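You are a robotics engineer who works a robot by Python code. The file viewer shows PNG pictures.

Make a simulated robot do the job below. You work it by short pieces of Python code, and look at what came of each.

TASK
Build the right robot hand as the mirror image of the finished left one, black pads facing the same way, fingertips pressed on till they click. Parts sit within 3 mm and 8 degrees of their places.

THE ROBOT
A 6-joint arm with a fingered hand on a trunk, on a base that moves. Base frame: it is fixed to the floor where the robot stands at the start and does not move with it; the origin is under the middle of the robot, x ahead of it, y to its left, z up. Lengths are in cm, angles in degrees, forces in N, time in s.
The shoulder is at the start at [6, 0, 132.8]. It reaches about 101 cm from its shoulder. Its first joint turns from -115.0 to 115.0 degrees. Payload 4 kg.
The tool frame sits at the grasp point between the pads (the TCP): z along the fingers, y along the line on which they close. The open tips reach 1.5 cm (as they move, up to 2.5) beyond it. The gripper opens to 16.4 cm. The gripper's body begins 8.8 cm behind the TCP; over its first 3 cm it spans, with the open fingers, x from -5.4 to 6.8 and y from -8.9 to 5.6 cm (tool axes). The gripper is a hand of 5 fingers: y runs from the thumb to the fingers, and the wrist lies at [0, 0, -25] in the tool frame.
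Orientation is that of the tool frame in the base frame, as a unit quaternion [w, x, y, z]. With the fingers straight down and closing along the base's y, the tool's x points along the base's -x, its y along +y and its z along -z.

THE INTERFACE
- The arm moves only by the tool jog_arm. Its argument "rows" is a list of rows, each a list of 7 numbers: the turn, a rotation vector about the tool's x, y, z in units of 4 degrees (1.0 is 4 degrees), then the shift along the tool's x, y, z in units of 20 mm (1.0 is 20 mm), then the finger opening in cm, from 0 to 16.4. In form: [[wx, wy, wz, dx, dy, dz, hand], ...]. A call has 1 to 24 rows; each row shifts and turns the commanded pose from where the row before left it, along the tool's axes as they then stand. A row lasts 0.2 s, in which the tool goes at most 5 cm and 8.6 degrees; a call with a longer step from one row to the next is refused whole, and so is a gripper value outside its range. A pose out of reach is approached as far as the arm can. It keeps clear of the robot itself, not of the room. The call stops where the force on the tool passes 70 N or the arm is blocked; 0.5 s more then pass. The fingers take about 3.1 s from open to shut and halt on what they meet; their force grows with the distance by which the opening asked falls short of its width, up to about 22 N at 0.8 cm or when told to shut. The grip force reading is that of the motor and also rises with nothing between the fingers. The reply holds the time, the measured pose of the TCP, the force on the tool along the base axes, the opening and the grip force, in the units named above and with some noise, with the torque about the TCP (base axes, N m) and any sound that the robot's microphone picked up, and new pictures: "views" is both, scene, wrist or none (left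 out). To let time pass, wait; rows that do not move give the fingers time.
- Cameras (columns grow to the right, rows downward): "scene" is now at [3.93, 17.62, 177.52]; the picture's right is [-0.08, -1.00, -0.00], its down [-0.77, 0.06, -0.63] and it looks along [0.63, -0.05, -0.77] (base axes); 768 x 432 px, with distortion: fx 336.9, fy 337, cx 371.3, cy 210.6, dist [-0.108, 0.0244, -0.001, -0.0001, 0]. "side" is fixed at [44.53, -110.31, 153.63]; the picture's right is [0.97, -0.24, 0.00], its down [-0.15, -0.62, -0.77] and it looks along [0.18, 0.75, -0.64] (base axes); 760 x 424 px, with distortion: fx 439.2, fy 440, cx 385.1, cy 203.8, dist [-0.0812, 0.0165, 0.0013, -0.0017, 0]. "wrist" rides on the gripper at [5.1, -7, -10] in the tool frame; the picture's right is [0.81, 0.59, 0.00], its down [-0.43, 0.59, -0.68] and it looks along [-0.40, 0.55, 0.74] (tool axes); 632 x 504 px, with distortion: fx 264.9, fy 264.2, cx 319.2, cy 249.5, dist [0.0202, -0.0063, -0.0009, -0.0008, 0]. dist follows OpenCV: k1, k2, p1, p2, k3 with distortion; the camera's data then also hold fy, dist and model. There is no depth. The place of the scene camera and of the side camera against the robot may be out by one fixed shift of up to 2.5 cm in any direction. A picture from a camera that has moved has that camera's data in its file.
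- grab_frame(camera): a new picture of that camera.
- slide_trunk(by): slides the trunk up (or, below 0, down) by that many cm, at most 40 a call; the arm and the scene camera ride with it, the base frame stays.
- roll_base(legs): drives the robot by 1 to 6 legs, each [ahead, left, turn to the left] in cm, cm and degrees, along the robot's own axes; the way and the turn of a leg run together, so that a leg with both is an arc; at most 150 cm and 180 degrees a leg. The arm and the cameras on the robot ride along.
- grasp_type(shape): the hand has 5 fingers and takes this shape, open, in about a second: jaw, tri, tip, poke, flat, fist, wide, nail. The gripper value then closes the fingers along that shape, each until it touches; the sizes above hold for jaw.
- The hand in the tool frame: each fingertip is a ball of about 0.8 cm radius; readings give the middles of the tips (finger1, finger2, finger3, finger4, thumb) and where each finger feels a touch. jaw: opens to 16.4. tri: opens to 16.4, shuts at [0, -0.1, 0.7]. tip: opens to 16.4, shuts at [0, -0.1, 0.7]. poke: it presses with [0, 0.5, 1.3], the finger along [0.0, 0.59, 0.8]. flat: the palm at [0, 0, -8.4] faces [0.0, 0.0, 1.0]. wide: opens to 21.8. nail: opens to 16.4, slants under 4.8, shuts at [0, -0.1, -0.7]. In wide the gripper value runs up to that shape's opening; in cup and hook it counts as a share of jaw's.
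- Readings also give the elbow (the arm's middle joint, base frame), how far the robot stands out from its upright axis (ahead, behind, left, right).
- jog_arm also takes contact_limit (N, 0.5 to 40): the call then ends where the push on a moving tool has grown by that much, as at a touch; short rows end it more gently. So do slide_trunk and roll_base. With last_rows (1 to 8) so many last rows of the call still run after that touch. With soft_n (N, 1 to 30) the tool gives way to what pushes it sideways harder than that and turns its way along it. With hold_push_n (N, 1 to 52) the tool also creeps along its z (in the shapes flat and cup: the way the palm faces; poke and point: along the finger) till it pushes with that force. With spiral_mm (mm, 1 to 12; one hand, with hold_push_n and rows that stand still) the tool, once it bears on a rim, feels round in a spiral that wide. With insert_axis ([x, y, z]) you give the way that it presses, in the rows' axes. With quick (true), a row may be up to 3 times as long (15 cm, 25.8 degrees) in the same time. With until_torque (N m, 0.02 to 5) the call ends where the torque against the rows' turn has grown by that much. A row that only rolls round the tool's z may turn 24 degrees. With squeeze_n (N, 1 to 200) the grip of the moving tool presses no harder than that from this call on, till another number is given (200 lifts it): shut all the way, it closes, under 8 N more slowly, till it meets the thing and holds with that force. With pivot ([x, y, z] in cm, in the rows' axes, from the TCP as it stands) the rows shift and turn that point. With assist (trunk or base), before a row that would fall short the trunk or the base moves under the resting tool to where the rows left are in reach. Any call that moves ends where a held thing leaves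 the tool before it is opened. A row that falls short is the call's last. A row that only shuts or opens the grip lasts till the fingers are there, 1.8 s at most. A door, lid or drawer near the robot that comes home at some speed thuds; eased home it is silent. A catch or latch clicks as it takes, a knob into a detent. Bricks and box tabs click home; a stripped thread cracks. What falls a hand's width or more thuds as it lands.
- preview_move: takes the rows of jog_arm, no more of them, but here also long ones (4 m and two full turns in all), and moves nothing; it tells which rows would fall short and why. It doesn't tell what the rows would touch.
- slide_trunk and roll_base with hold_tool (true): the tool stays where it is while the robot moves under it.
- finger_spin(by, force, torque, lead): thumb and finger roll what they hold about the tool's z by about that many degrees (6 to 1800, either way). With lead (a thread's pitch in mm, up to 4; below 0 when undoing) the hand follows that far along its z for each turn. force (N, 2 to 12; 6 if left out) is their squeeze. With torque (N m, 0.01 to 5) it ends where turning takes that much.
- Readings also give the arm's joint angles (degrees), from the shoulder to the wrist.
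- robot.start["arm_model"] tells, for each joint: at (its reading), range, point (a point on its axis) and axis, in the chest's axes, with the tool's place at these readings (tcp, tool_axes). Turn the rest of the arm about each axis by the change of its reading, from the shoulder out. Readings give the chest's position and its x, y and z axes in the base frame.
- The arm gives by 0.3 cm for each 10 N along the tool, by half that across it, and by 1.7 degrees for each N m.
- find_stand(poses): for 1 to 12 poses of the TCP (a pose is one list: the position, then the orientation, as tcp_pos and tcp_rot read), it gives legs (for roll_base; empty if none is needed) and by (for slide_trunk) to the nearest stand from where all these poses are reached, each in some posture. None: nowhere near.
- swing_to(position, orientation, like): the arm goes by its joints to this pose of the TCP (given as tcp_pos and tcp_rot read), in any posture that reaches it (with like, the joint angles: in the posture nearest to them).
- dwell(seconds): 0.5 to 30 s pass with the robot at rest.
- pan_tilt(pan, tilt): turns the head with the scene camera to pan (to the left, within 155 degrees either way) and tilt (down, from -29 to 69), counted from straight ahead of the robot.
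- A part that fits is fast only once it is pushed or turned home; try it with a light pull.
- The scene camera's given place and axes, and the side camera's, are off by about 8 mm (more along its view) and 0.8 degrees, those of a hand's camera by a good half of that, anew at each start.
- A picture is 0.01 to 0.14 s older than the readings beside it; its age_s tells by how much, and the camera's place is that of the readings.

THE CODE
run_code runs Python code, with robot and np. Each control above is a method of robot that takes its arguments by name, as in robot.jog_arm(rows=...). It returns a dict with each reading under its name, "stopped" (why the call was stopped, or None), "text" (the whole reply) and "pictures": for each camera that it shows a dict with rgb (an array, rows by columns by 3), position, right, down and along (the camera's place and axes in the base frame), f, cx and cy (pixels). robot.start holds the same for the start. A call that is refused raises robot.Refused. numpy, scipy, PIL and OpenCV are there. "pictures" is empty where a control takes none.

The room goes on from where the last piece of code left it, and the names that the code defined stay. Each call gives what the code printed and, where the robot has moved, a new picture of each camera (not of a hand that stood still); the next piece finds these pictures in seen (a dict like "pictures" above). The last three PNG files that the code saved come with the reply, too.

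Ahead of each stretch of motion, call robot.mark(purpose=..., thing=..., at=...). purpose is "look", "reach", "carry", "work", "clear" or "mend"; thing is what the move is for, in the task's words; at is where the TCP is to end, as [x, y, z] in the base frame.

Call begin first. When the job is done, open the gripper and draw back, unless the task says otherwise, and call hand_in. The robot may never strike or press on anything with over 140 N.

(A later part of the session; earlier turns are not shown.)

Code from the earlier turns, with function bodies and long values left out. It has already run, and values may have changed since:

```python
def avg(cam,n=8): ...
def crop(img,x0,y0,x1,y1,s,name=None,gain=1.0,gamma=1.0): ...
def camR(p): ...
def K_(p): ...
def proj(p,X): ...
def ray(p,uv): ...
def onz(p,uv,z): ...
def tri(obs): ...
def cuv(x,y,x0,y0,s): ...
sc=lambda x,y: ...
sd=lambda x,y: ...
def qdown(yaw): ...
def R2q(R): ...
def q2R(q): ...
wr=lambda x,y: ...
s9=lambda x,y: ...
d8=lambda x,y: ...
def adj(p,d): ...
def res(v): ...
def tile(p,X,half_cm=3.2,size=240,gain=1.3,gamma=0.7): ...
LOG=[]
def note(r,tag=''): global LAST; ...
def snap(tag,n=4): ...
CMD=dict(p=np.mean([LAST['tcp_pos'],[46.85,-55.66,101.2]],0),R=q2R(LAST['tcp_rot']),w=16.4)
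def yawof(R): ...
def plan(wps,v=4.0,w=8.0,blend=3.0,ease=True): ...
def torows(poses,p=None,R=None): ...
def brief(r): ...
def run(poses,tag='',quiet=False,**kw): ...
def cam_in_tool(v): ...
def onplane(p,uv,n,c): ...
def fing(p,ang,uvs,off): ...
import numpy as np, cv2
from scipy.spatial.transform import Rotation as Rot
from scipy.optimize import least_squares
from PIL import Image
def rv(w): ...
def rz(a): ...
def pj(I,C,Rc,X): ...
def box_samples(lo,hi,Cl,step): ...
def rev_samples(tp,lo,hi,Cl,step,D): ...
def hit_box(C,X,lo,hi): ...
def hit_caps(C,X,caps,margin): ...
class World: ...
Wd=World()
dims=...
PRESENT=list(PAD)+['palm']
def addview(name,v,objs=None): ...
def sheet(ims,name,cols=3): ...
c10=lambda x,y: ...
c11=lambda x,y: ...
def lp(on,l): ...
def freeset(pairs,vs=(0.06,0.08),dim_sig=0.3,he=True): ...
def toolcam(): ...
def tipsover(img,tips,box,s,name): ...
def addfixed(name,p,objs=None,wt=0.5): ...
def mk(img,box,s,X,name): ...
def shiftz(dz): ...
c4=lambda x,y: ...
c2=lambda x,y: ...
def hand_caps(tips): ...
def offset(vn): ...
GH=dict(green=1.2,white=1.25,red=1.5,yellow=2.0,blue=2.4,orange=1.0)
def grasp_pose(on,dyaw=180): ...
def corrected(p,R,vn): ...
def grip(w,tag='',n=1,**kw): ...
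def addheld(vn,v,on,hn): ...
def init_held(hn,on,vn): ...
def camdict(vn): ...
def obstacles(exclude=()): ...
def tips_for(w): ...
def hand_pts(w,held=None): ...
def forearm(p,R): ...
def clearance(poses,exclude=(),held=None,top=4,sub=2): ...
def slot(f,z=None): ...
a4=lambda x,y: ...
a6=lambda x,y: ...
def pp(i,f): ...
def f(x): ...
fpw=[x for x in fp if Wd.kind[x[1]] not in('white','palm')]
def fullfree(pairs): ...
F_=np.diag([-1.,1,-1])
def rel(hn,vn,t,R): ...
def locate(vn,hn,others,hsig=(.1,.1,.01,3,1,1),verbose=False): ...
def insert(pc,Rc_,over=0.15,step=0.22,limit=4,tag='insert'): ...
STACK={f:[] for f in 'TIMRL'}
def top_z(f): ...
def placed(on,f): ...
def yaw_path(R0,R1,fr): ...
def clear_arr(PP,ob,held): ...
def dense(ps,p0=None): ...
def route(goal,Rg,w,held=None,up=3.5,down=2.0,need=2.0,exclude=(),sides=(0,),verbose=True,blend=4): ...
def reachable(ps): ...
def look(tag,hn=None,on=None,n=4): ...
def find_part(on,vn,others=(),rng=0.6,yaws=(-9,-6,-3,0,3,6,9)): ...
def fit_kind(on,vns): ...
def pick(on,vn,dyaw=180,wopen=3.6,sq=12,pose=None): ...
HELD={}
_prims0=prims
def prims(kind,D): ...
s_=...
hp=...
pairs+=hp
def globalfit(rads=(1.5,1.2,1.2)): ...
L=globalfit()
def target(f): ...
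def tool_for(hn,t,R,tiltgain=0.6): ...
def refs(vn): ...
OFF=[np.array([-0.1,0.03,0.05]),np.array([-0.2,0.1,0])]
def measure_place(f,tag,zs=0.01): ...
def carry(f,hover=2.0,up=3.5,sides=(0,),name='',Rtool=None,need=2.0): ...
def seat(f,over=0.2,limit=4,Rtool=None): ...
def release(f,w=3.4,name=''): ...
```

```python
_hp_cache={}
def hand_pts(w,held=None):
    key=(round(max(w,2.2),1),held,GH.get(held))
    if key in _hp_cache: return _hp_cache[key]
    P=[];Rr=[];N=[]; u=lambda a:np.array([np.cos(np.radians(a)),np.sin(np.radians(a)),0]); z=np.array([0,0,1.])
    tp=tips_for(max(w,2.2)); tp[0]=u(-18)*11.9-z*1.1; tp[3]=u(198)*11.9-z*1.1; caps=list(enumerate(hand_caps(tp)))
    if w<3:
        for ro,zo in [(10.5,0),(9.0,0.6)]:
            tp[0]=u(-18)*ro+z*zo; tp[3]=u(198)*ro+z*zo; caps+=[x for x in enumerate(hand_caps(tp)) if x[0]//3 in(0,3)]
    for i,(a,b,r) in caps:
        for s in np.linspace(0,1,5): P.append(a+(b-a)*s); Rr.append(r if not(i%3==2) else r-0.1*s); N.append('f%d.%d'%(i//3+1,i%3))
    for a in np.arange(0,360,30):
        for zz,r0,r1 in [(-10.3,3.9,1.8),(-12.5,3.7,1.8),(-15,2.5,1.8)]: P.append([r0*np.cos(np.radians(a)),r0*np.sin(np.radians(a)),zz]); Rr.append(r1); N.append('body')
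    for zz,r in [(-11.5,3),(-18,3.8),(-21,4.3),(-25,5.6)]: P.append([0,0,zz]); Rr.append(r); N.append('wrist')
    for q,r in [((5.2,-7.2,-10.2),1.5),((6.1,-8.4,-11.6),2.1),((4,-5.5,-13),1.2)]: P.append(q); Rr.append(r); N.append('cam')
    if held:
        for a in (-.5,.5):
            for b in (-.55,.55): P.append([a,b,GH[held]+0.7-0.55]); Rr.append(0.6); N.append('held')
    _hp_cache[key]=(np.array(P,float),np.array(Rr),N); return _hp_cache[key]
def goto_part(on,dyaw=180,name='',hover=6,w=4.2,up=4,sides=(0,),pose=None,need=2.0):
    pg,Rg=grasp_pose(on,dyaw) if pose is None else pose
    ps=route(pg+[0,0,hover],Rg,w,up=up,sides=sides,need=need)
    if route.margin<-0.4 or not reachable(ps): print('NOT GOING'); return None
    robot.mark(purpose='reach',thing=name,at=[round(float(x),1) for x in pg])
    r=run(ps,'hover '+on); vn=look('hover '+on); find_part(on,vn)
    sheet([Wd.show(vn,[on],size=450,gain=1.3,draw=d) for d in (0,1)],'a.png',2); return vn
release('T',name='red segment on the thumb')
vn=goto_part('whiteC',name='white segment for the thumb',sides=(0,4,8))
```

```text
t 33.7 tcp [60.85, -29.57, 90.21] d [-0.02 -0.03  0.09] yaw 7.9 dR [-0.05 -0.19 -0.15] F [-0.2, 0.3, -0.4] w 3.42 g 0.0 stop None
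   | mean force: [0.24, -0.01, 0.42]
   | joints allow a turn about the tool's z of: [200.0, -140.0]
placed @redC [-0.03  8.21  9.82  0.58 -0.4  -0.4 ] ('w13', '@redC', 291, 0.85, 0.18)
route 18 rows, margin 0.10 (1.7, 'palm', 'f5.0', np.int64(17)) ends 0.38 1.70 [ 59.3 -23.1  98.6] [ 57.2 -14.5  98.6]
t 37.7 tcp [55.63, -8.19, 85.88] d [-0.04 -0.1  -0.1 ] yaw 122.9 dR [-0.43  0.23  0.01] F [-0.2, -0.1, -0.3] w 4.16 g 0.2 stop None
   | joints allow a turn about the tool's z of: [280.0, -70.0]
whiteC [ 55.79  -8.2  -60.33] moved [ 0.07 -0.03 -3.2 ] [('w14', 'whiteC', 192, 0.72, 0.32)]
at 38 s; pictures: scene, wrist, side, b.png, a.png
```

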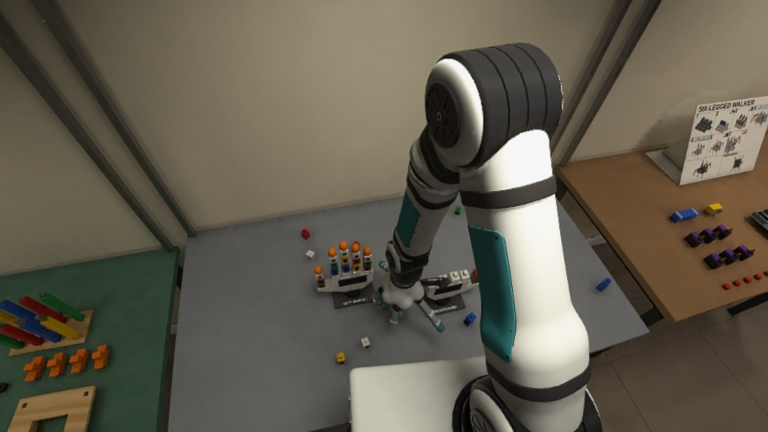

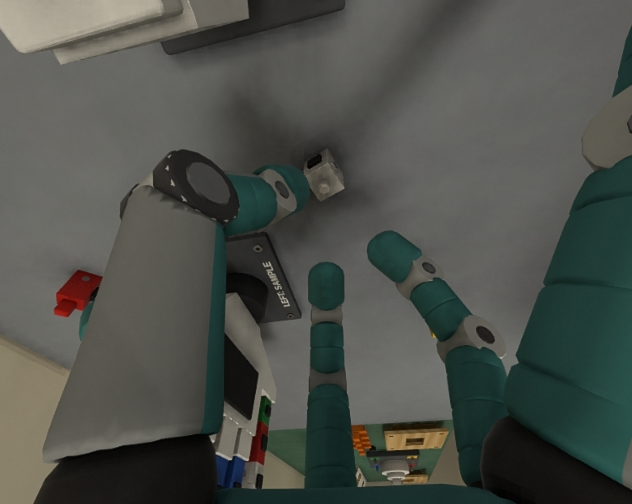

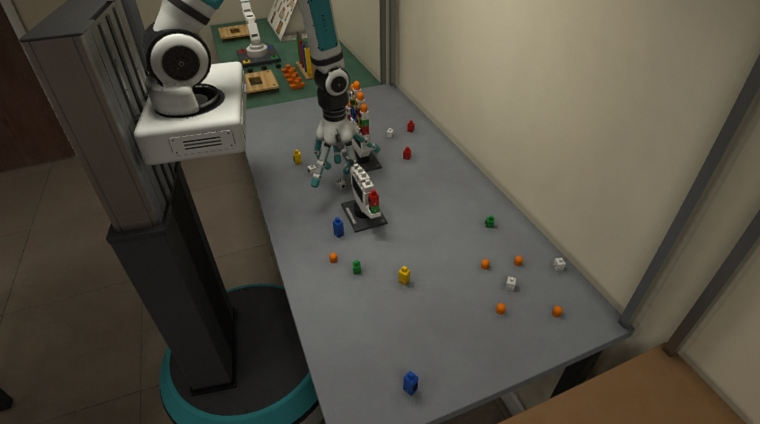

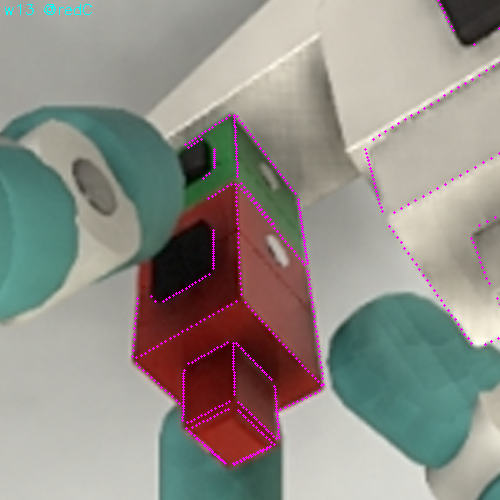

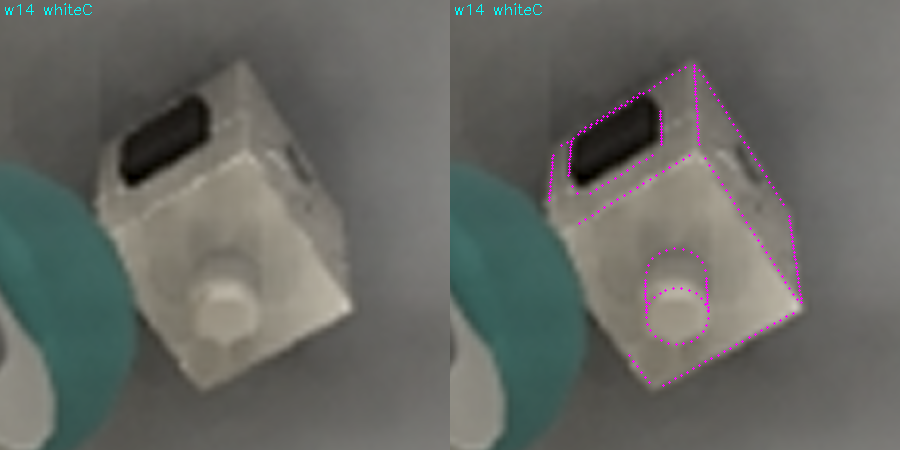

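```python
fit_kind('whiteC',[vn])
hn=pick('whiteC',vn)
if hn:
    sheet([Wd.show(HELD['vn'],[hn],size=450,half=45,centre=(330,235),gain=1.5,draw=d) for d in (0,1)],'b.png',2)
    if LAST['width']>1.9: vn=carry('T',name='white segment onto the thumb',sides=(0,-4,-8))
```

```text
d.Hwhite [2.17] d.a0white [0.73] d.a1white [1.44] d.wD [0.67] d.wH [0.68] [ 55.79  -8.23 -60.8 ] [('w14', 'whiteC', 189, 0.83, 0.29)]
down clearance ('palm', (1.54, 'f5.0', 1))
t 40.3 tcp [55.57, -8.03, 80.02] d [-0.16  0.07 -0.  ] yaw 119.3 dR [-0.28  0.12  0.1 ] F [-0.2, -0.5, 0.4] w 2.24 g 11.9 stop None
   | mean force: [-0.11, -0.34, 0.29]
   | touch: [-, [0.89, 0.99, 0.56], [-0.84, 0.93, 0.63], -, [0.05, -1.19, 0.61]]
   | joints allow a turn about the tool's z of: [360.0, -120.0]
expected [  0.02  -0.2   -2.07 -90.08  -0.07   0.12] held [ -0.     0.04  -2.01 -90.72   0.64  -0.19] [('w15', 'held3', 203, 0.82, 0.18)]
route 18 rows, margin 0.10 (0.82, '@redC', 'held', np.int64(17)) ends -0.01 0.82 [ 56.3 -10.7  97. ] [ 58.3 -18.8  97. ]
seat clearance [('@redC', (0.44, 'f3.2', 0)), ('palm', (1.07, 'f2.2', 1)), ('@grB', (2.37, 'f2.2', 0))]
t 44.3 tcp [60.67, -29.7, 94.42] d [-0.15 -0.14 -0.11] yaw 9.1 dR [-0.11  0.11 -0.03] F [0.5, -0.5, 0.4] w 2.33 g 11.9 stop None
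   | touch: [-, [0.87, 0.97, 0.69], [-0.98, 0.93, 0.65], -, [-0.07, -1.32, 0.66]]
   | joints allow a turn about the tool's z of: [200.0, -140.0]
w16 v [ 0.02  0.04 -0.    0.01 -0.07  0.  ] held [  0.04   0.05  -2.01 -91.27   1.13   0.58] REL (array([0.14, 0.11, 1.92]), array([-0.6,  0.8, -0.7])) [('palm', 411, 0.72, 0.3), ('@grB', 99, 0.9, 0.3), ('@redC', 160, 0.86, 0.2), ('held3', 197, 0.84, 0.18)]
at 44 s; pictures: scene, wrist, side, b.png, a.png
```

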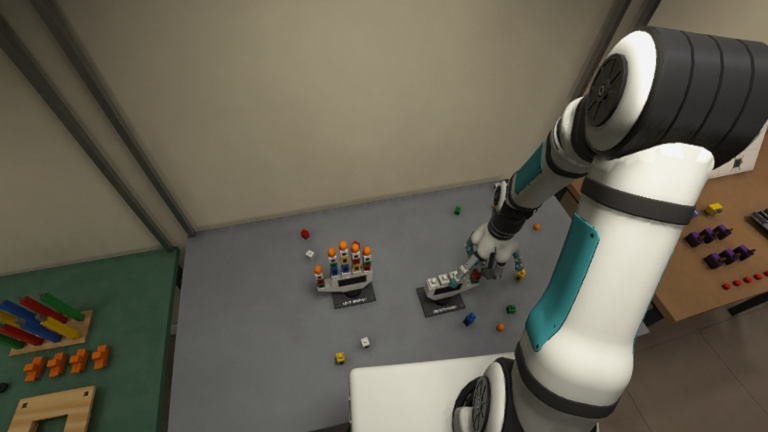

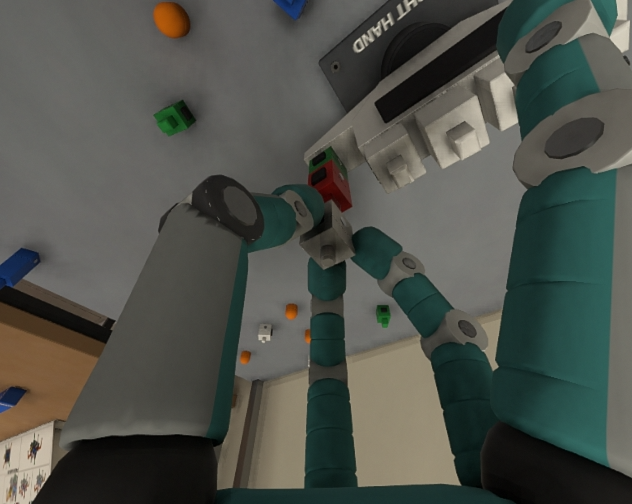

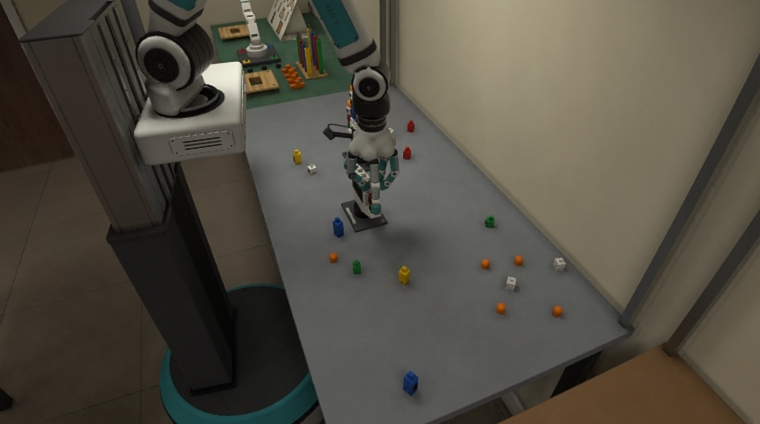

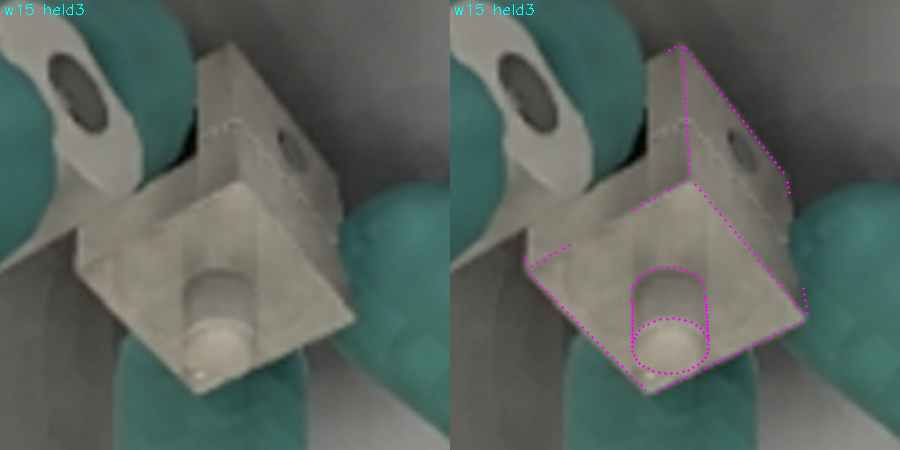

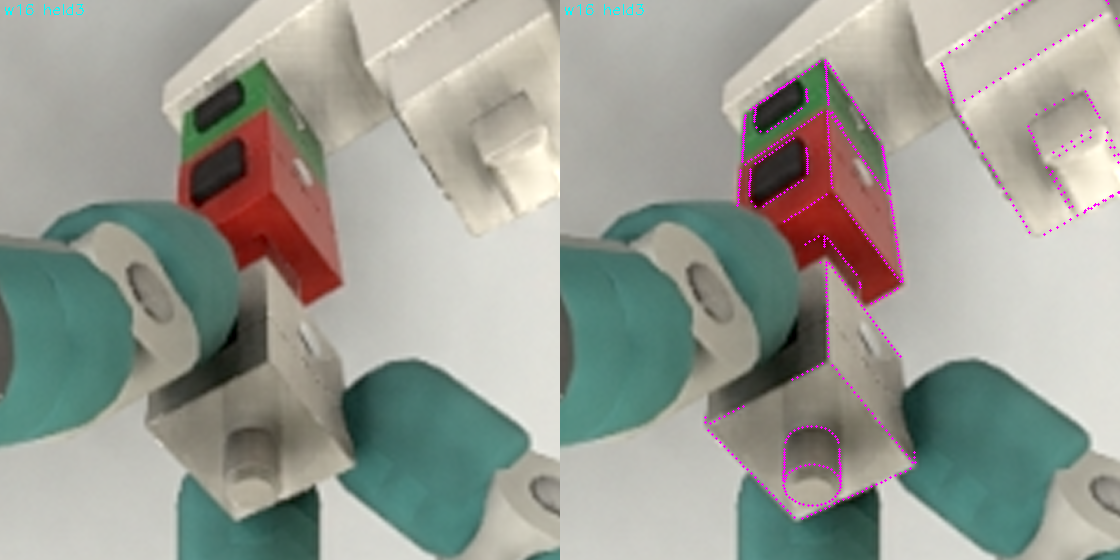

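```python
def grasp_pose(on,dyaw=180):
    t,R=Wd.pose(on); Rg=qdown(Wd.P['o.'+on][3]+dyaw); return t+[0,0,GH[Wd.kind[on]]+0.7],Rg
e=seat('T')
if abs(e[0][2])<0.25:
    release('T',name='white segment on the thumb')
    # study the grasp of the blue segment beside the palm
    for gh in (3.0,3.4):
        GH['blue']=gh
        for tilt in (0,4,8):
            pg,Rg=grasp_pose('blueA',-90); Rg=Rg@rv([tilt,0,0]) if (Rg@rv([tilt,0,0]))[0,2]>0 else Rg@rv([-tilt,0,0])
            print(gh,tilt,round(yawof(Rg)),[(x[0],x[1][:2]) for x in clearance([(pg+[0,0,h],Rg,3.4) for h in (0,1,2,4,6)],exclude=['blueA'],top=4,sub=1)])
```

```text
t 47.1 tcp [60.86, -29.53, 92.57] d [-0.09 -0.12  0.16] yaw 9.7 dR [-0.13 -0.17 -0.13] F [-0.4, -0.6, 1.8] w 2.31 g 12.0 stop stopped in row 10: the force on the tool changed by as much as was asked; the commanded pose now lies on the row's line, as far along as the tool got
   | touch: [-, [0.85, 1.01, 0.54], [-0.93, 0.94, 0.55], -, [0.01, -1.3, 0.68]]
   | joints allow a turn about the tool's z of: [200.0, -140.0]
   | stopped in row 10: the force on the tool changed by as much as was asked; the commanded pose now lies on the row's line, as far along as the tool got
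w17 v [-0.04 -0.    0.03 -0.06 -0.06 -0.02] held [  0.01   0.01  -1.95 -90.79   0.61   0.47] REL (array([-0.04, -0.01,  0.13]), array([0.1, 0.1, 0.3])) [('palm', 393, 0.74, 0.2), ('@grB', 115, 0.88, 0.3), ('@redC', 97, 0.56, 0.3), ('held3', 199, 0.89, 0.17)]
t 48.6 tcp [60.93, -29.36, 92.45] d [-0.02  0.05 -0.18] yaw 9.7 dR [-0.13 -0.17 -0.13] F [0.2, 0.5, -0.1] w 3.42 g 0.1 stop None
   | mean force: [-0.12, -0.33, 0.71]
   | joints allow a turn about the tool's z of: [200.0, -140.0]
placed @whiteC [ 0.02  8.3  12.55  2.51 -0.04  0.09] ('w18', '@whiteC', 245, 0.41, 0.3)
3.0 0 29 [('palm', (0.56, 'f3.0')), ('grA', (1.06, 'f4.2')), ('@whiteC', (1.06, 'f3.0')), ('@grB', (1.07, 'f3.0'))]
3.0 4 29 [('palm', (0.81, 'f3.0')), ('grA', (0.83, 'f4.2')), ('@grB', (1.24, 'f3.0')), ('@whiteC', (1.24, 'f3.0'))]
3.0 8 29 [('grA', (0.6, 'f4.2')), ('palm', (1.08, 'f3.0')), ('@grB', (1.42, 'f3.0')), ('@whiteC', (1.44, 'f3.0'))]
3.4 0 29 [('palm', (0.56, 'f3.0')), ('@whiteC', (1.06, 'f3.0')), ('@grB', (1.07, 'f3.0')), ('@redC', (1.08, 'f3.0'))]
3.4 4 29 [('palm', (0.83, 'f3.0')), ('grA', (1.17, 'f4.2')), ('@grB', (1.24, 'f3.0')), ('@whiteC', (1.24, 'f3.0'))]
3.4 8 29 [('grA', (0.92, 'f4.2')), ('palm', (1.16, 'f3.0')), ('@grB', (1.42, 'f3.0')), ('@whiteC', (1.45, 'f3.0'))]
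at 49 s; pictures: scene, wrist, side, a.png, b.png
```

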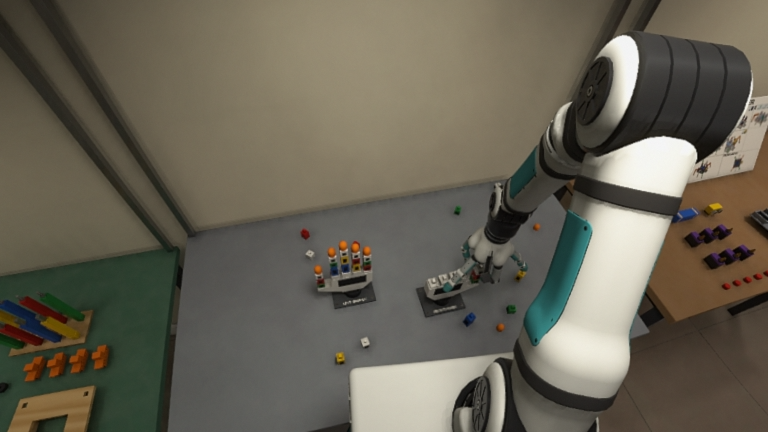

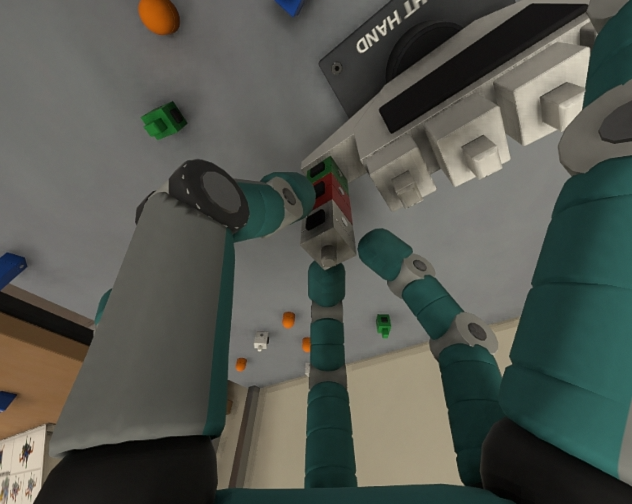

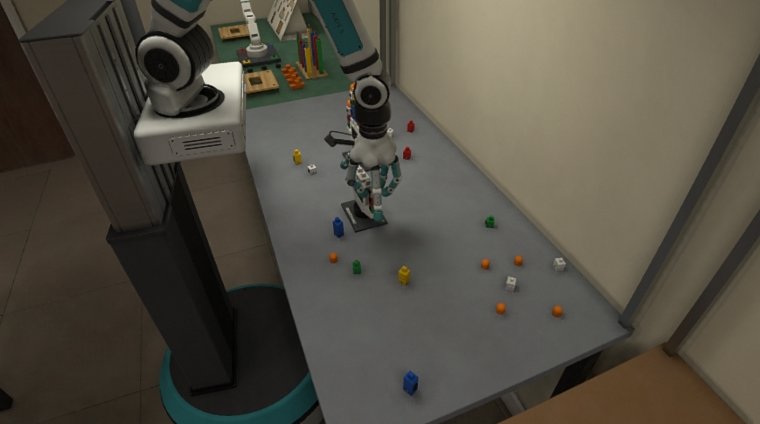

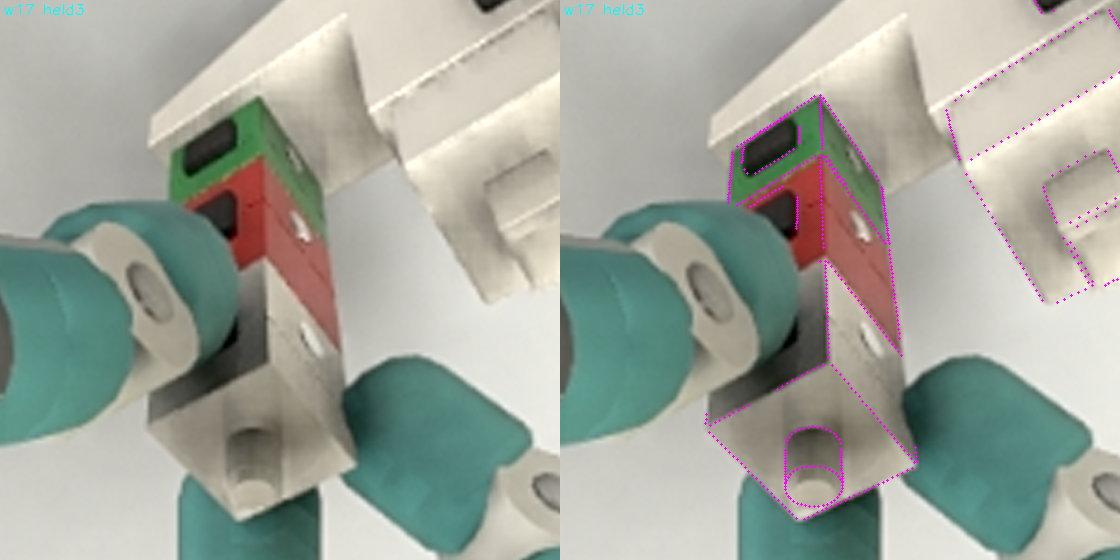

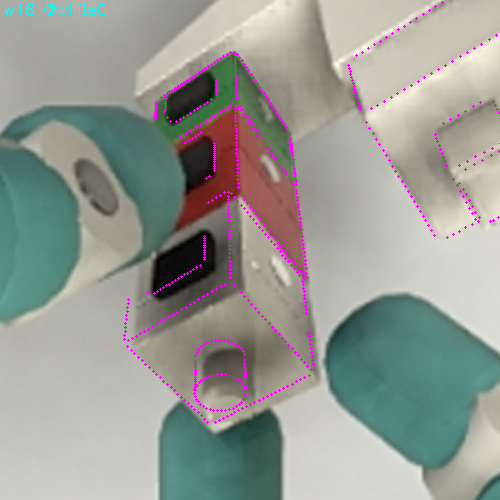

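```python
def refit_top(vn,f,show=True):
    n=STACK[f][-1]; ro=Wd.kind[n]=='orange'; old=[o for o in refs(vn) if o!=n]
    Wd.fit([(vn,o) for o in old],{'v.'+vn:(np.zeros(6),[.1]*3+[.07]*3)},rads=(3,2.5,1.5,1.2),verbose=False,margin=0.15)
    m=Wd.P['o.'+n].copy(); m[3:]=0; Wd.P['o.'+n][:]=m; Wd.coarse(vn,n,0.3,(0,) if ro else (-4,-2,0,2,4),0.04)
    fr={'v.'+vn:(np.zeros(6),[.1]*3+[.07]*3),'o.'+n:(m,(.1,.1,.04,0 if ro else 3,.5,.5))}
    for o in STACK[f][:-1]: fr['o.'+o]=(None,(.03,.03,.01,1,.1,.1))
    L=Wd.fit([(vn,o) for o in old+[n]],fr,rads=(1.5,1.2,1.2),verbose=False,margin=0.15); print('placed',n,np.round(Wd.P['o.'+n],2),'v',np.round(Wd.P['v.'+vn][:3],2),[l[1:] for l in L if l[1] in STACK[f]])
    if show: Image.fromarray(Wd.show(vn,[n]+old,size=500,half=75,centre=(335,215),gain=1.6)).save('b.png')
def release(f,w=3.4,name=''):
    on=HELD['on']; hn=HELD['hn']
    robot.mark(purpose='clear',thing=name,at=[round(float(x),1) for x in CMD['p']+[0,0,3.5]])
    r=grip(w,'open'); t,R=target(f); n=placed(on,f); tp,Rp=Wd.pose('palm'); Wd.P['o.'+n][:3]=Rp.T@(t-tp)
    vn=look('released '+on); Wd.P['v.'+vn][:3]=Wd.tool(HELD['vn'])[0]-Wd.views[vn]['p']
    refit_top(vn,f); pairs.extend([(vn,o) for o in ['palm',n]]); return vn
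Wd.P['o.@whiteC'][:3]=[-0.03,8.21,12.54]; refit_top('w18','T')
pairs+=[('w14','whiteC'),('w15','held3')]+[('w18','@grB'),('w18','@redC'),('w13','@grB'),('w18','grA'),('w18','orA')]
L=globalfit(); print([np.round(Wd.P['o.'+o],2) for o in STACK['T']])
sheet([Wd.show('w18',STACK['T']+['palm'],size=600,half=70,centre=(345,210),gain=1.6,draw=d) for d in (0,1)],'b.png',2)
```

```text
placed @whiteC [-0.07  8.24 12.66  0.11 -0.12 -0.07] v [-0.03 -0.14  0.01] [('@grB', 113, 0.93, 0.19), ('@redC', 104, 0.93, 0.17), ('@whiteC', 247, 0.93, 0.19)]
he [-0.59  0.15  0.94  0.18  0.06 -0.08] zt [77.94] palm [ 59.66 -21.35   0.   188.1    0.     0.  ]
{'D': 1.99, 'W': 1.78, 'Hgreen': 2.06, 'Hred': 2.73, 'Hyellow': 3.52, 'Hblue': 4.35, 'Hwhite': 2.19, 'pD': 0.99, 'pW': 0.8, 'pH': 1.08, 'wD': 0.68, 'wH': 0.69, 'oD': 1.87, 'oH': 2.08, 'oR': 0.9, 'zT': 7.76, 'zI': 12.92, 'zM': 13.33, 'zR': 12.94, 'zL': 12.14, 'zP': 11.29, 'ch': 0.04, 'cH': 0.04}
[array([-0.05,  8.21,  7.72, -0.2 ,  0.06, -0.27]), array([-0.06,  8.22,  9.81,  0.28, -0.37, -0.57]), array([-0.06,  8.23, 12.67, -0.04,  0.09,  0.02])]
at 49 s; pictures: b.png
```

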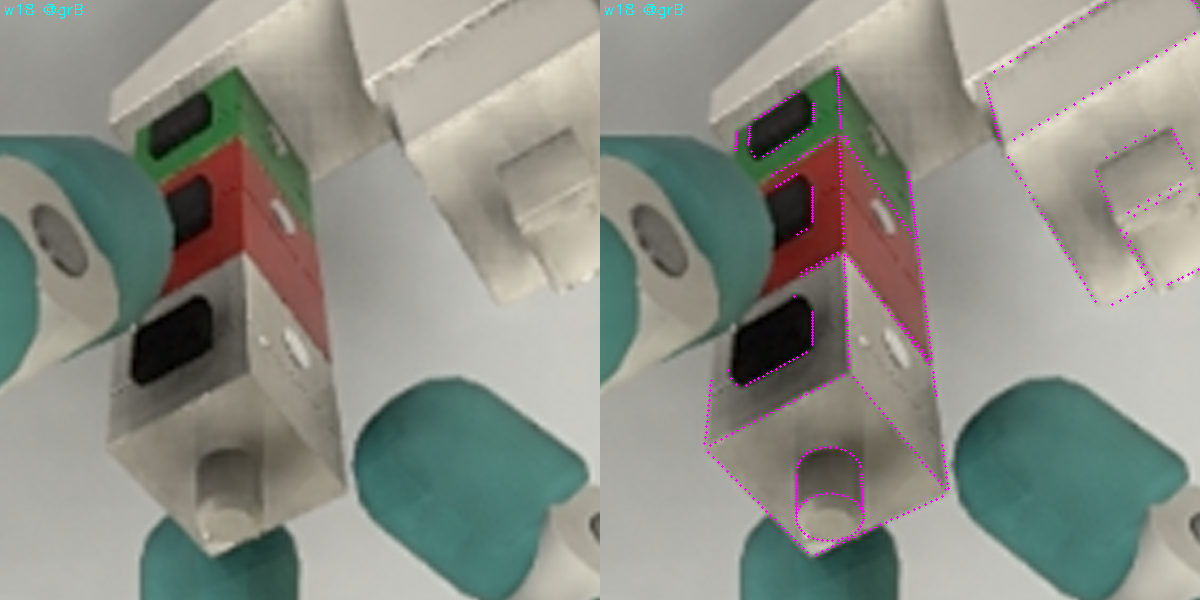

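```python
GH['blue']=3.4
def side_pose(on,dyaw,tilt):
    t,R=Wd.pose(on); Rg=qdown(Wd.P['o.'+on][3]+dyaw)@rv([-tilt,0,0]); return t+[0,0,GH[Wd.kind[on]]]-0.7*Rg[:,2],Rg
pose=side_pose('blueA',-90,5); print(pose[1][:,2],yawof(pose[1]))
print(clearance([(pose[0]+[0,0,h],pose[1],3.6) for h in (0,2,4,6)],exclude=['blueA'],top=3,sub=1))
vn=goto_part('blueA',name='blue segment for the index finger',pose=pose,w=3.8,hover=5.5)
fit_kind('blueA',[vn,'w0','w1'])
```

```text
[ 0.07598424  0.04269097 -0.9961947 ] 29.32901041770406
[('palm', (0.93, 'f3.0', 0)), ('grA', (1.09, 'f4.2', 0)), ('@grB', (1.32, 'f3.0', 0))]
route 8 rows, margin 0.09 (1.33, '@whiteC', 'f3.0', np.int64(6)) ends 0.39 1.28 [ 56.4 -28.4  98.1] [ 53.  -27.7  98.1]
t 51.7 tcp [51.82, -27.52, 87.47] d [-0.11 -0.03 -0.06] yaw 29.2 dR [-0.14  0.36 -0.15] F [-0.7, 0.9, -1.3] w 3.8 g 0.2 stop None
   | joints allow a turn about the tool's z of: [300.0, -60.0]
blueA [ 51.94 -27.43 116.74] moved [-0.05  0.03 -2.58] [('w19', 'blueA', 210, 0.86, 0.2)]
d.Hblue [4.32] d.a0blue [1.16] d.a1blue [2.89] [ 51.96 -27.43 116.95] [('w19', 'blueA', 215, 0.82, 0.19), ('w0', 'blueA', 70, 0.8, 0.19), ('w1', 'blueA', 78, 0.83, 0.18)]
at 52 s; pictures: scene, wrist, side, a.png
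```

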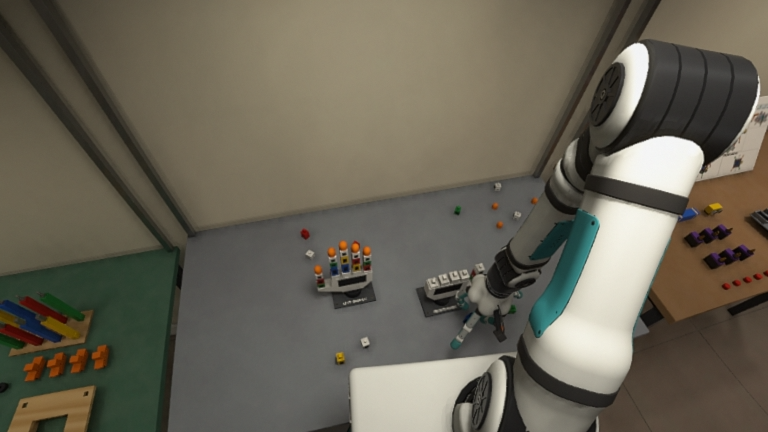

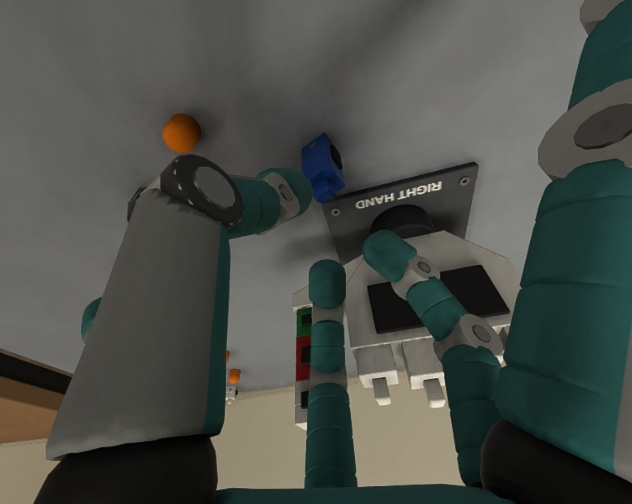

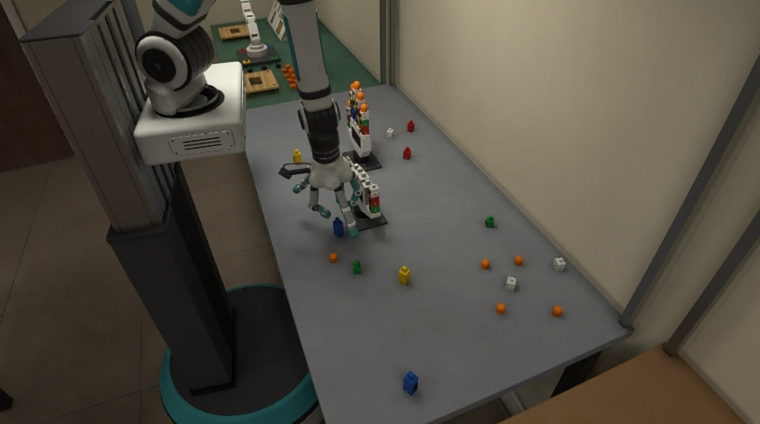

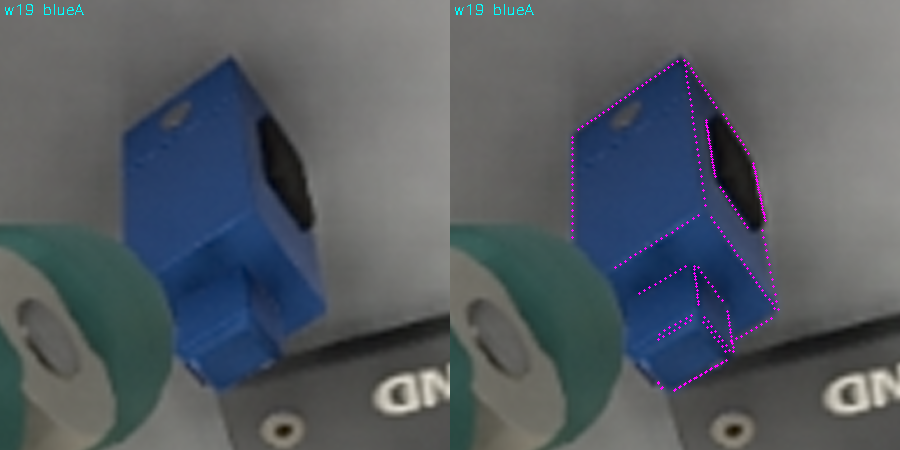

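```python
print(locate('w19',None,['palm','orA']+STACK['T']),np.round(Wd.P['v.w19'],2)); find_part('blueA','w19',rng=0.2,yaws=(-2,0,2))
pairs+=[('w19',o) for o in ['palm','orA','blueA']]
pg,Rg=side_pose('blueA',-90,5); pg=pg+0.15*Rg[:,1]*[1,1,0]
hn=pick('blueA','w19',pose=(pg,Rg),wopen=3.4)
if hn: sheet([Wd.show(HELD['vn'],[hn],size=450,half=55,centre=(330,230),gain=1.8,draw=d) for d in (0,1)],'b.png',2)
```

```text
[('w19', 'palm', 387, 0.78, 0.31), ('w19', 'orA', 54, 1.0, 0.08), ('w19', '@grB', 27, 0.74, 0.08), ('w19', '@redC', 42, 0.76, 0.31), ('w19', '@whiteC', 39, 1.0, 0.18)] [ 0.05 -0.02  0.03 -0.01  0.03  0.09]
blueA [ 52.01 -27.45 117.02] moved [ 0.05 -0.02  0.07] [('w19', 'blueA', 215, 0.85, 0.19)]
down clearance ('palm', (0.86, 'f3.0', 3))
t 54.5 tcp [52.33, -27.46, 84.04] d [ 0.2  -0.09  1.97] yaw 27.1 dR [0.24 0.44 0.04] F [0.5, 0.5, -0.2] w 0.39 g 8.6 stop None
   | mean force: [-0.17, 0.07, 0.31]
   | touch: [-, [0.62, 0.49, 0.67], [-0.23, 0.59, 0.62], -, [0.07, -0.43, 0.75]]
   | joints allow a turn about the tool's z of: [350.0, -10.0]
expected [ -0.02  -0.63  -5.06 179.97  -5.08  -0.49] held [ -0.2   -0.68  -5.07 184.28  -2.32  -1.94] [('w20', 'held4', 198, 0.57, 0.33)]
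at 54 s; pictures: scene, wrist, side, b.png
```

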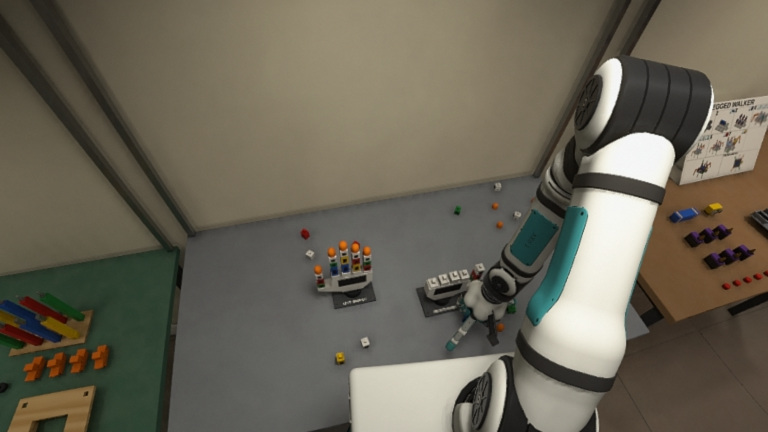

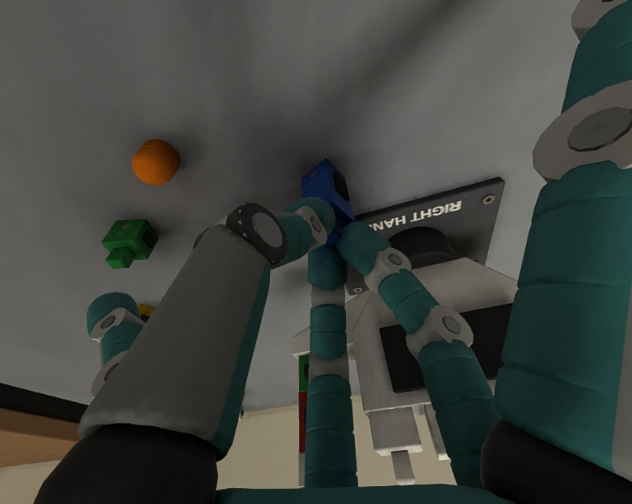

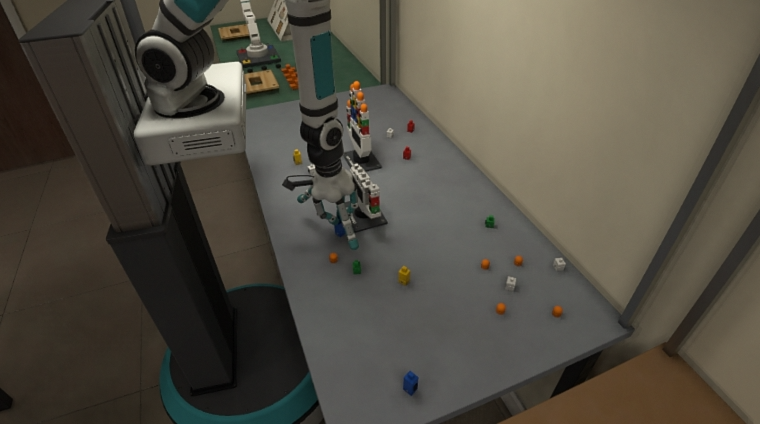

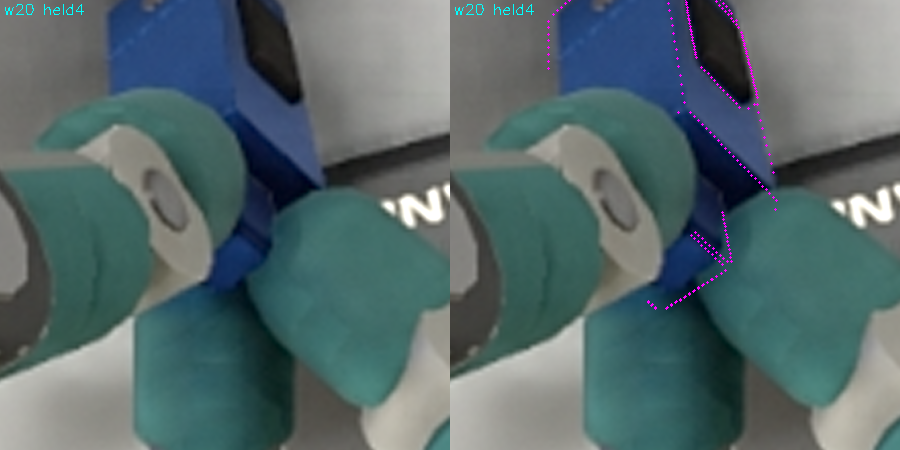

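```python
for tag,r in LOG[-3:]: print(tag); print(r['text']); print()
print(CMD)
```

```text
hover blueA
t: 51.7
tcp_pos: [51.82, -27.52, 87.47]
tcp_rot: [0.02, 0.506, 0.862, 0.035]
contact_force: [-0.7, 0.9, -1.3]
torque: [0.0, 0.0, 0.0]
width: 3.8
grasp_force: 0.2
shape: tri
fingertips: [[10.99, -3.56, -0.8], [1.53, 2.21, 0.65], [-1.49, 2.1, 0.53], [-11.09, -3.6, -0.99], [-0.01, -2.65, 0.6]]
joint angles: [23.8, 30.4, 0.0, 144.7, 60.6, 4.2, -113.5]
elbow: [43.41, -25.49, 152.38]
joints allow a turn about the tool's z of: [300.0, -60.0]
trunk travel left (down, up): [-76.8, 22.2]
robot x, y, heading: [17.93, -17.25, 0.0]
stands out: [40.6, 32.4, 30.8, 30.8]
chest position: [18.03, -17.05, 123.9]
chest axes: [[1.0, -0.0013, -0.001], [0.0013, 1.0, -0.0003], [0.001, 0.0003, 1.0]]
head pan, tilt: [-4.8, 50.7]

down blueA
t: 53.0
tcp_pos: [52.31, -27.46, 84.03]
tcp_rot: [0.02, 0.521, 0.852, 0.04]
contact_force: [0.9, 0.4, 0.1]
torque: [-0.01, 0.0, -0.04]
width: 3.34
grasp_force: 0.2
shape: tri
fingertips: [[10.32, -3.35, -0.18], [1.15, 1.65, 0.42], [-1.17, 1.55, 0.37], [-10.4, -3.42, -0.24], [0.1, -1.73, 0.32]]
joint angles: [23.9, 37.9, 0.0, 142.0, 122.5, 5.1, -173.6]
elbow: [46.76, -27.29, 149.34]
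out of reach, approached as far as the arm can: row 3 (row 3: joint 6 at its end (1 is at the shoulder); short by 1.1 cm and 1.0 degrees)
joints allow a turn about the tool's z of: [350.0, -10.0]
trunk travel left (down, up): [-76.8, 22.2]
robot x, y, heading: [17.93, -17.25, 0.0]
stands out: [40.6, 32.4, 30.8, 30.8]
chest position: [18.04, -17.05, 123.9]
chest axes: [[1.0, -0.0013, -0.001], [0.0013, 1.0, -0.0003], [0.001, 0.0003, 1.0]]
head pan, tilt: [-4.8, 50.7]

close blueA
t: 54.5
tcp_pos: [52.33, -27.46, 84.04]
tcp_rot: [0.02, 0.521, 0.852, 0.04]
contact_force: [0.5, 0.5, -0.2]
mean force: [-0.17, 0.07, 0.31]
torque: [0.02, 0.02, 0.04]
width: 0.39
grasp_force: 8.6
shape: tri
fingertips: [[10.85, -3.56, -0.62], [0.71, 0.99, 0.7], [-0.7, 0.92, 0.74], [-11.09, -3.58, -0.84], [-0.02, -0.93, 0.67]]
touch: [-, [0.62, 0.49, 0.67], [-0.23, 0.59, 0.62], -, [0.07, -0.43, 0.75]]
joint angles: [23.9, 37.9, 0.0, 142.0, 122.4, 5.1, -173.4]
elbow: [46.29, -26.96, 149.35]
joints allow a turn about the tool's z of: [350.0, -10.0]
trunk travel left (down, up): [-76.8, 22.2]
robot x, y, heading: [17.93, -17.25, 0.0]
stands out: [39.6, 32.4, 30.8, 30.8]
chest position: [18.05, -17.05, 123.9]
chest axes: [[1.0, -0.0013, -0.0011], [0.0013, 1.0, -0.0002], [0.0011, 0.0002, 1.0]]
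head pan, tilt: [-4.8, 50.7]

{'p': array([ 52.13163382, -27.36581049,  82.0658843 ]), 'R': array([[-0.45533414,  0.88639674,  0.08349632],
       [ 0.89032057,  0.45329307,  0.04306603],
       [ 0.00032529,  0.09394792, -0.99557706]]), 'w': 0}
at 54 s; pictures: none, as the robot has not moved
```

```python
print(robot.preview_move(rows=[[0,0,0,0,0,0,0]])['text'])
print(np.round(np.array(LAST['fingertips'])@q2R(LAST['tcp_rot']).T+LAST['tcp_pos'],2))
AM=robot.start['arm_model']; AX=np.array(AM['axis']); PT=np.array(AM['point']); AT=np.array(AM['at']); JI=[0,1,3,4,5,6]; RNG=np.array(AM['range'])
def fk(q,ch=None):
    p=np.array(AM['tcp']); R=np.array(AM['tool_axes']).T
    for i in JI[::-1]:
        Q=rv(AX[i]/np.linalg.norm(AX[i])*(q[i]-AT[i])); p=PT[i]+Q@(p-PT[i]); R=Q@R
    cp,cR=ch or (np.array(LAST['chest position']),np.array(LAST['chest axes']).T); return cp+cR@p,cR@R
def ik(p,R,q0,ch=None):
    def f(x):
        q=np.array(q0,float); q[JI]=x; a,B=fk(q,ch); return np.r_[a-p,np.degrees(Rot.from_matrix(B@R.T).as_rotvec())*0.4,(x-np.array(q0)[JI])*0.002]
    s=least_squares(f,np.array(q0,float)[JI]); q=np.array(q0,float); q[JI]=s.x; return q,np.linalg.norm(s.fun[:6])
def jpath(ps,q0=None,ch=None):
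    q=np.array(LAST['joint angles'] if q0 is None else q0,float); out=[]
    for p,R,w in ps: q,e=ik(p,R,q,ch); out.append(np.r_[q[JI],e])
    return np.array(out)
print(fk(LAST['joint angles'])[0],LAST['tcp_pos'])
PRESENT.append('blueA')
def lean_pose(on,dyaw,along,lat,yoff=0.15):
    t,R=Wd.pose(on); S=np.array(LAST['chest position'])+[5.93,0,0]; u=(t-S)*[1,1,0]; u/=np.linalg.norm(u); n=np.array([-u[1],u[0],0]); d=u*along+n*lat
    Rg=rv(np.cross([0,0,-1.],d))@qdown(Wd.P['o.'+on][3]+dyaw); return t+[0,0,GH[Wd.kind[on]]]-0.7*Rg[:,2]+yoff*Rg[:,1]*[1,1,0],Rg
for al,la in [(3.3,4.2),(1,4.2),(0,4.2),(-1,4.2),(0,6),(1,6)]:
    pg,Rg=lean_pose('blueA',-90,al,la); print(al,la,np.round(jpath([(pg,Rg,3)])[0],1),[(x[0],x[1][:2]) for x in clearance([(pg+[0,0,h],Rg,3.3) for h in (0,1,2)],exclude=['blueA'],top=2,sub=1)])
```

```text
every row is in reach
fingertips at the last pose, as now bent (base frame): [[44.1, -19.5, 84.3], [52.8, -26.4, 83.3], [53.3, -27.7, 83.3], [53.9, -39.0, 84.3], [51.4, -27.9, 83.1]]
[[ 44.18 -19.45  84.42]
 [ 52.94 -26.35  83.44]
 [ 53.52 -27.63  83.38]
 [ 54.15 -38.99  84.47]
 [ 51.57 -27.87  83.29]]
[ 52.08194699 -27.46640374  84.04695574] [52.33, -27.46, 84.04]
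3.3 4.2 [  23.9   42.1  140.5  141.5    7.2 -192.6    0. ] [('palm', (0.91, 'f3.0')), ('grA', (0.98, 'f4.2'))]
1 4.2 [  23.8   42.2  139.   114.2    4.7 -165.1    0. ] [('palm', (0.72, 'f3.0')), ('grA', (0.77, 'f4.2'))]
0 4.2 [  23.7   42.2  138.4   95.2    4.3 -146.     0. ] [('palm', (0.64, 'f3.0')), ('grA', (0.69, 'f4.2'))]
-1 4.2 [  23.7   42.3  137.7   74.6    4.4 -125.4    0. ] [('palm', (0.58, 'f3.0')), ('grA', (0.6, 'f4.2'))]
0 6 [  25.3   42.4  138.2   91.     6.  -143.4    0. ] [('grA', (0.41, 'f4.2')), ('palm', (0.71, 'f3.0'))]
1 6 [  25.3   42.3  138.9  105.2    6.3 -157.7    0. ] [('grA', (0.48, 'f4.2')), ('palm', (0.79, 'f3.0'))]
at 54 s; pictures: scene, wrist, side
```

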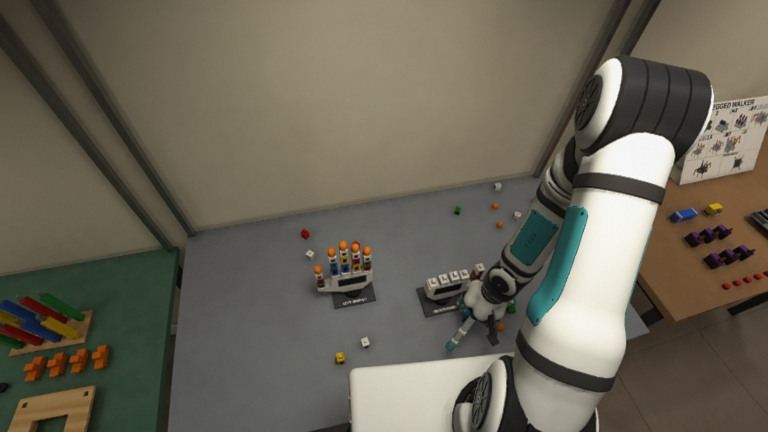

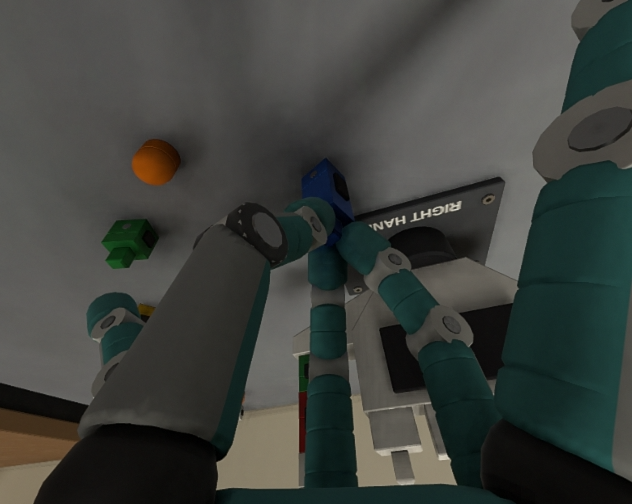

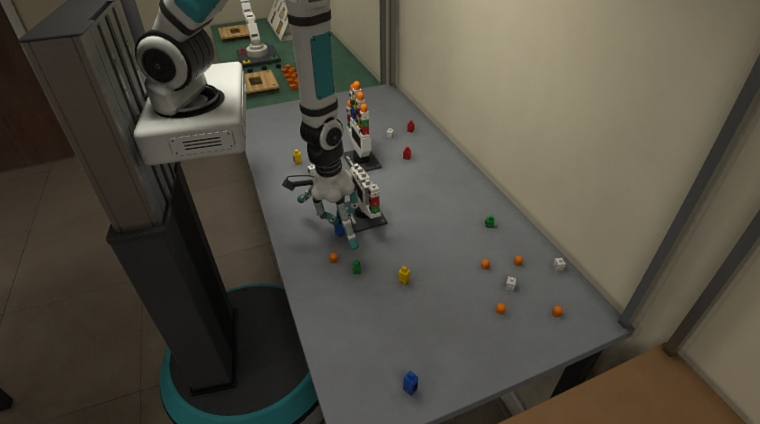

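```python
Wd.views['w20']['objs']=list(PRESENT)
print(locate('w20',None,['palm','orA','grA']),np.round(Wd.P['v.w20'],2),Wd.tool('w20')[0])
def resync(vn=None):
    """recover the commanded pose from the preview's fingertips"""
    t=robot.preview_move(rows=[[0,0,0,0,0,0,float(CMD['w'])]])['text']; l=[x for x in t.split('\n') if x.startswith('fingertips')][0]
    X=np.array(eval(l[l.index('[['):])); T=np.array(LAST['fingertips']); R=q2R(LAST['tcp_rot'])
    return (X-T@R.T).mean(0),R
p_,R_=resync(); print(p_); CMD.update(p=p_,R=R_)
robot.mark(purpose='mend',thing='blue segment for the index finger',at=[52.1,-27.3,82.0])
r=grip(3.4,'reopen'); print(r['fingertips'])
vn=look('reopened'); print(locate(vn,None,['palm','orA','grA']),np.round(Wd.P['v.'+vn],2),offset(vn)); find_part('blueA',vn,rng=0.5)
sheet([Wd.show(vn,['blueA'],size=450,gain=1.6,draw=d) for d in (0,1)],'a.png',2)
```

```text
[('w20', 'palm', 257, 0.23, 0.26), ('w20', 'orA', 80, 0.35, 0.33), ('w20', 'grA', 169, 0.18, 0.32)] [-0.13  0.04 -0.91  0.11  0.01 -0.03] [ 52.18121752 -27.3999445   83.11491337]
[ 52.15984093 -27.50287126  83.89957977]
t 56.2 tcp [52.32, -27.46, 84.05] d [0.16 0.04 0.15] yaw 27.1 dR [0. 0. 0.] F [0.5, -0.8, 0.4] w 3.42 g 0.1 stop None
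   | mean force: [0.06, -0.05, -0.07]
   | joints allow a turn about the tool's z of: [350.0, -10.0]
[[10.99, -3.48, -0.81], [1.49, 1.97, 0.66], [-1.47, 2.0, 0.57], [-10.94, -3.49, -0.75], [0.01, -2.56, 0.59]]
[('w21', 'palm', 323, 0.73, 0.3), ('w21', 'orA', 37, 0.92, 0.17), ('w21', 'grA', 27, 1.0, 0.2)] [-0.09  0.01  0.01 -0.04  0.03  0.02] (array([0.0556091 , 0.07960424, 0.14053049]), array([-0.00062945,  0.07174756, -0.04081649]))
blueA [ 52.48 -27.09 125.11] moved [0.47 0.35 8.09] [('w21', 'blueA', 271, 0.8, 0.3)]
at 56 s; pictures: scene, wrist, side, a.png
```

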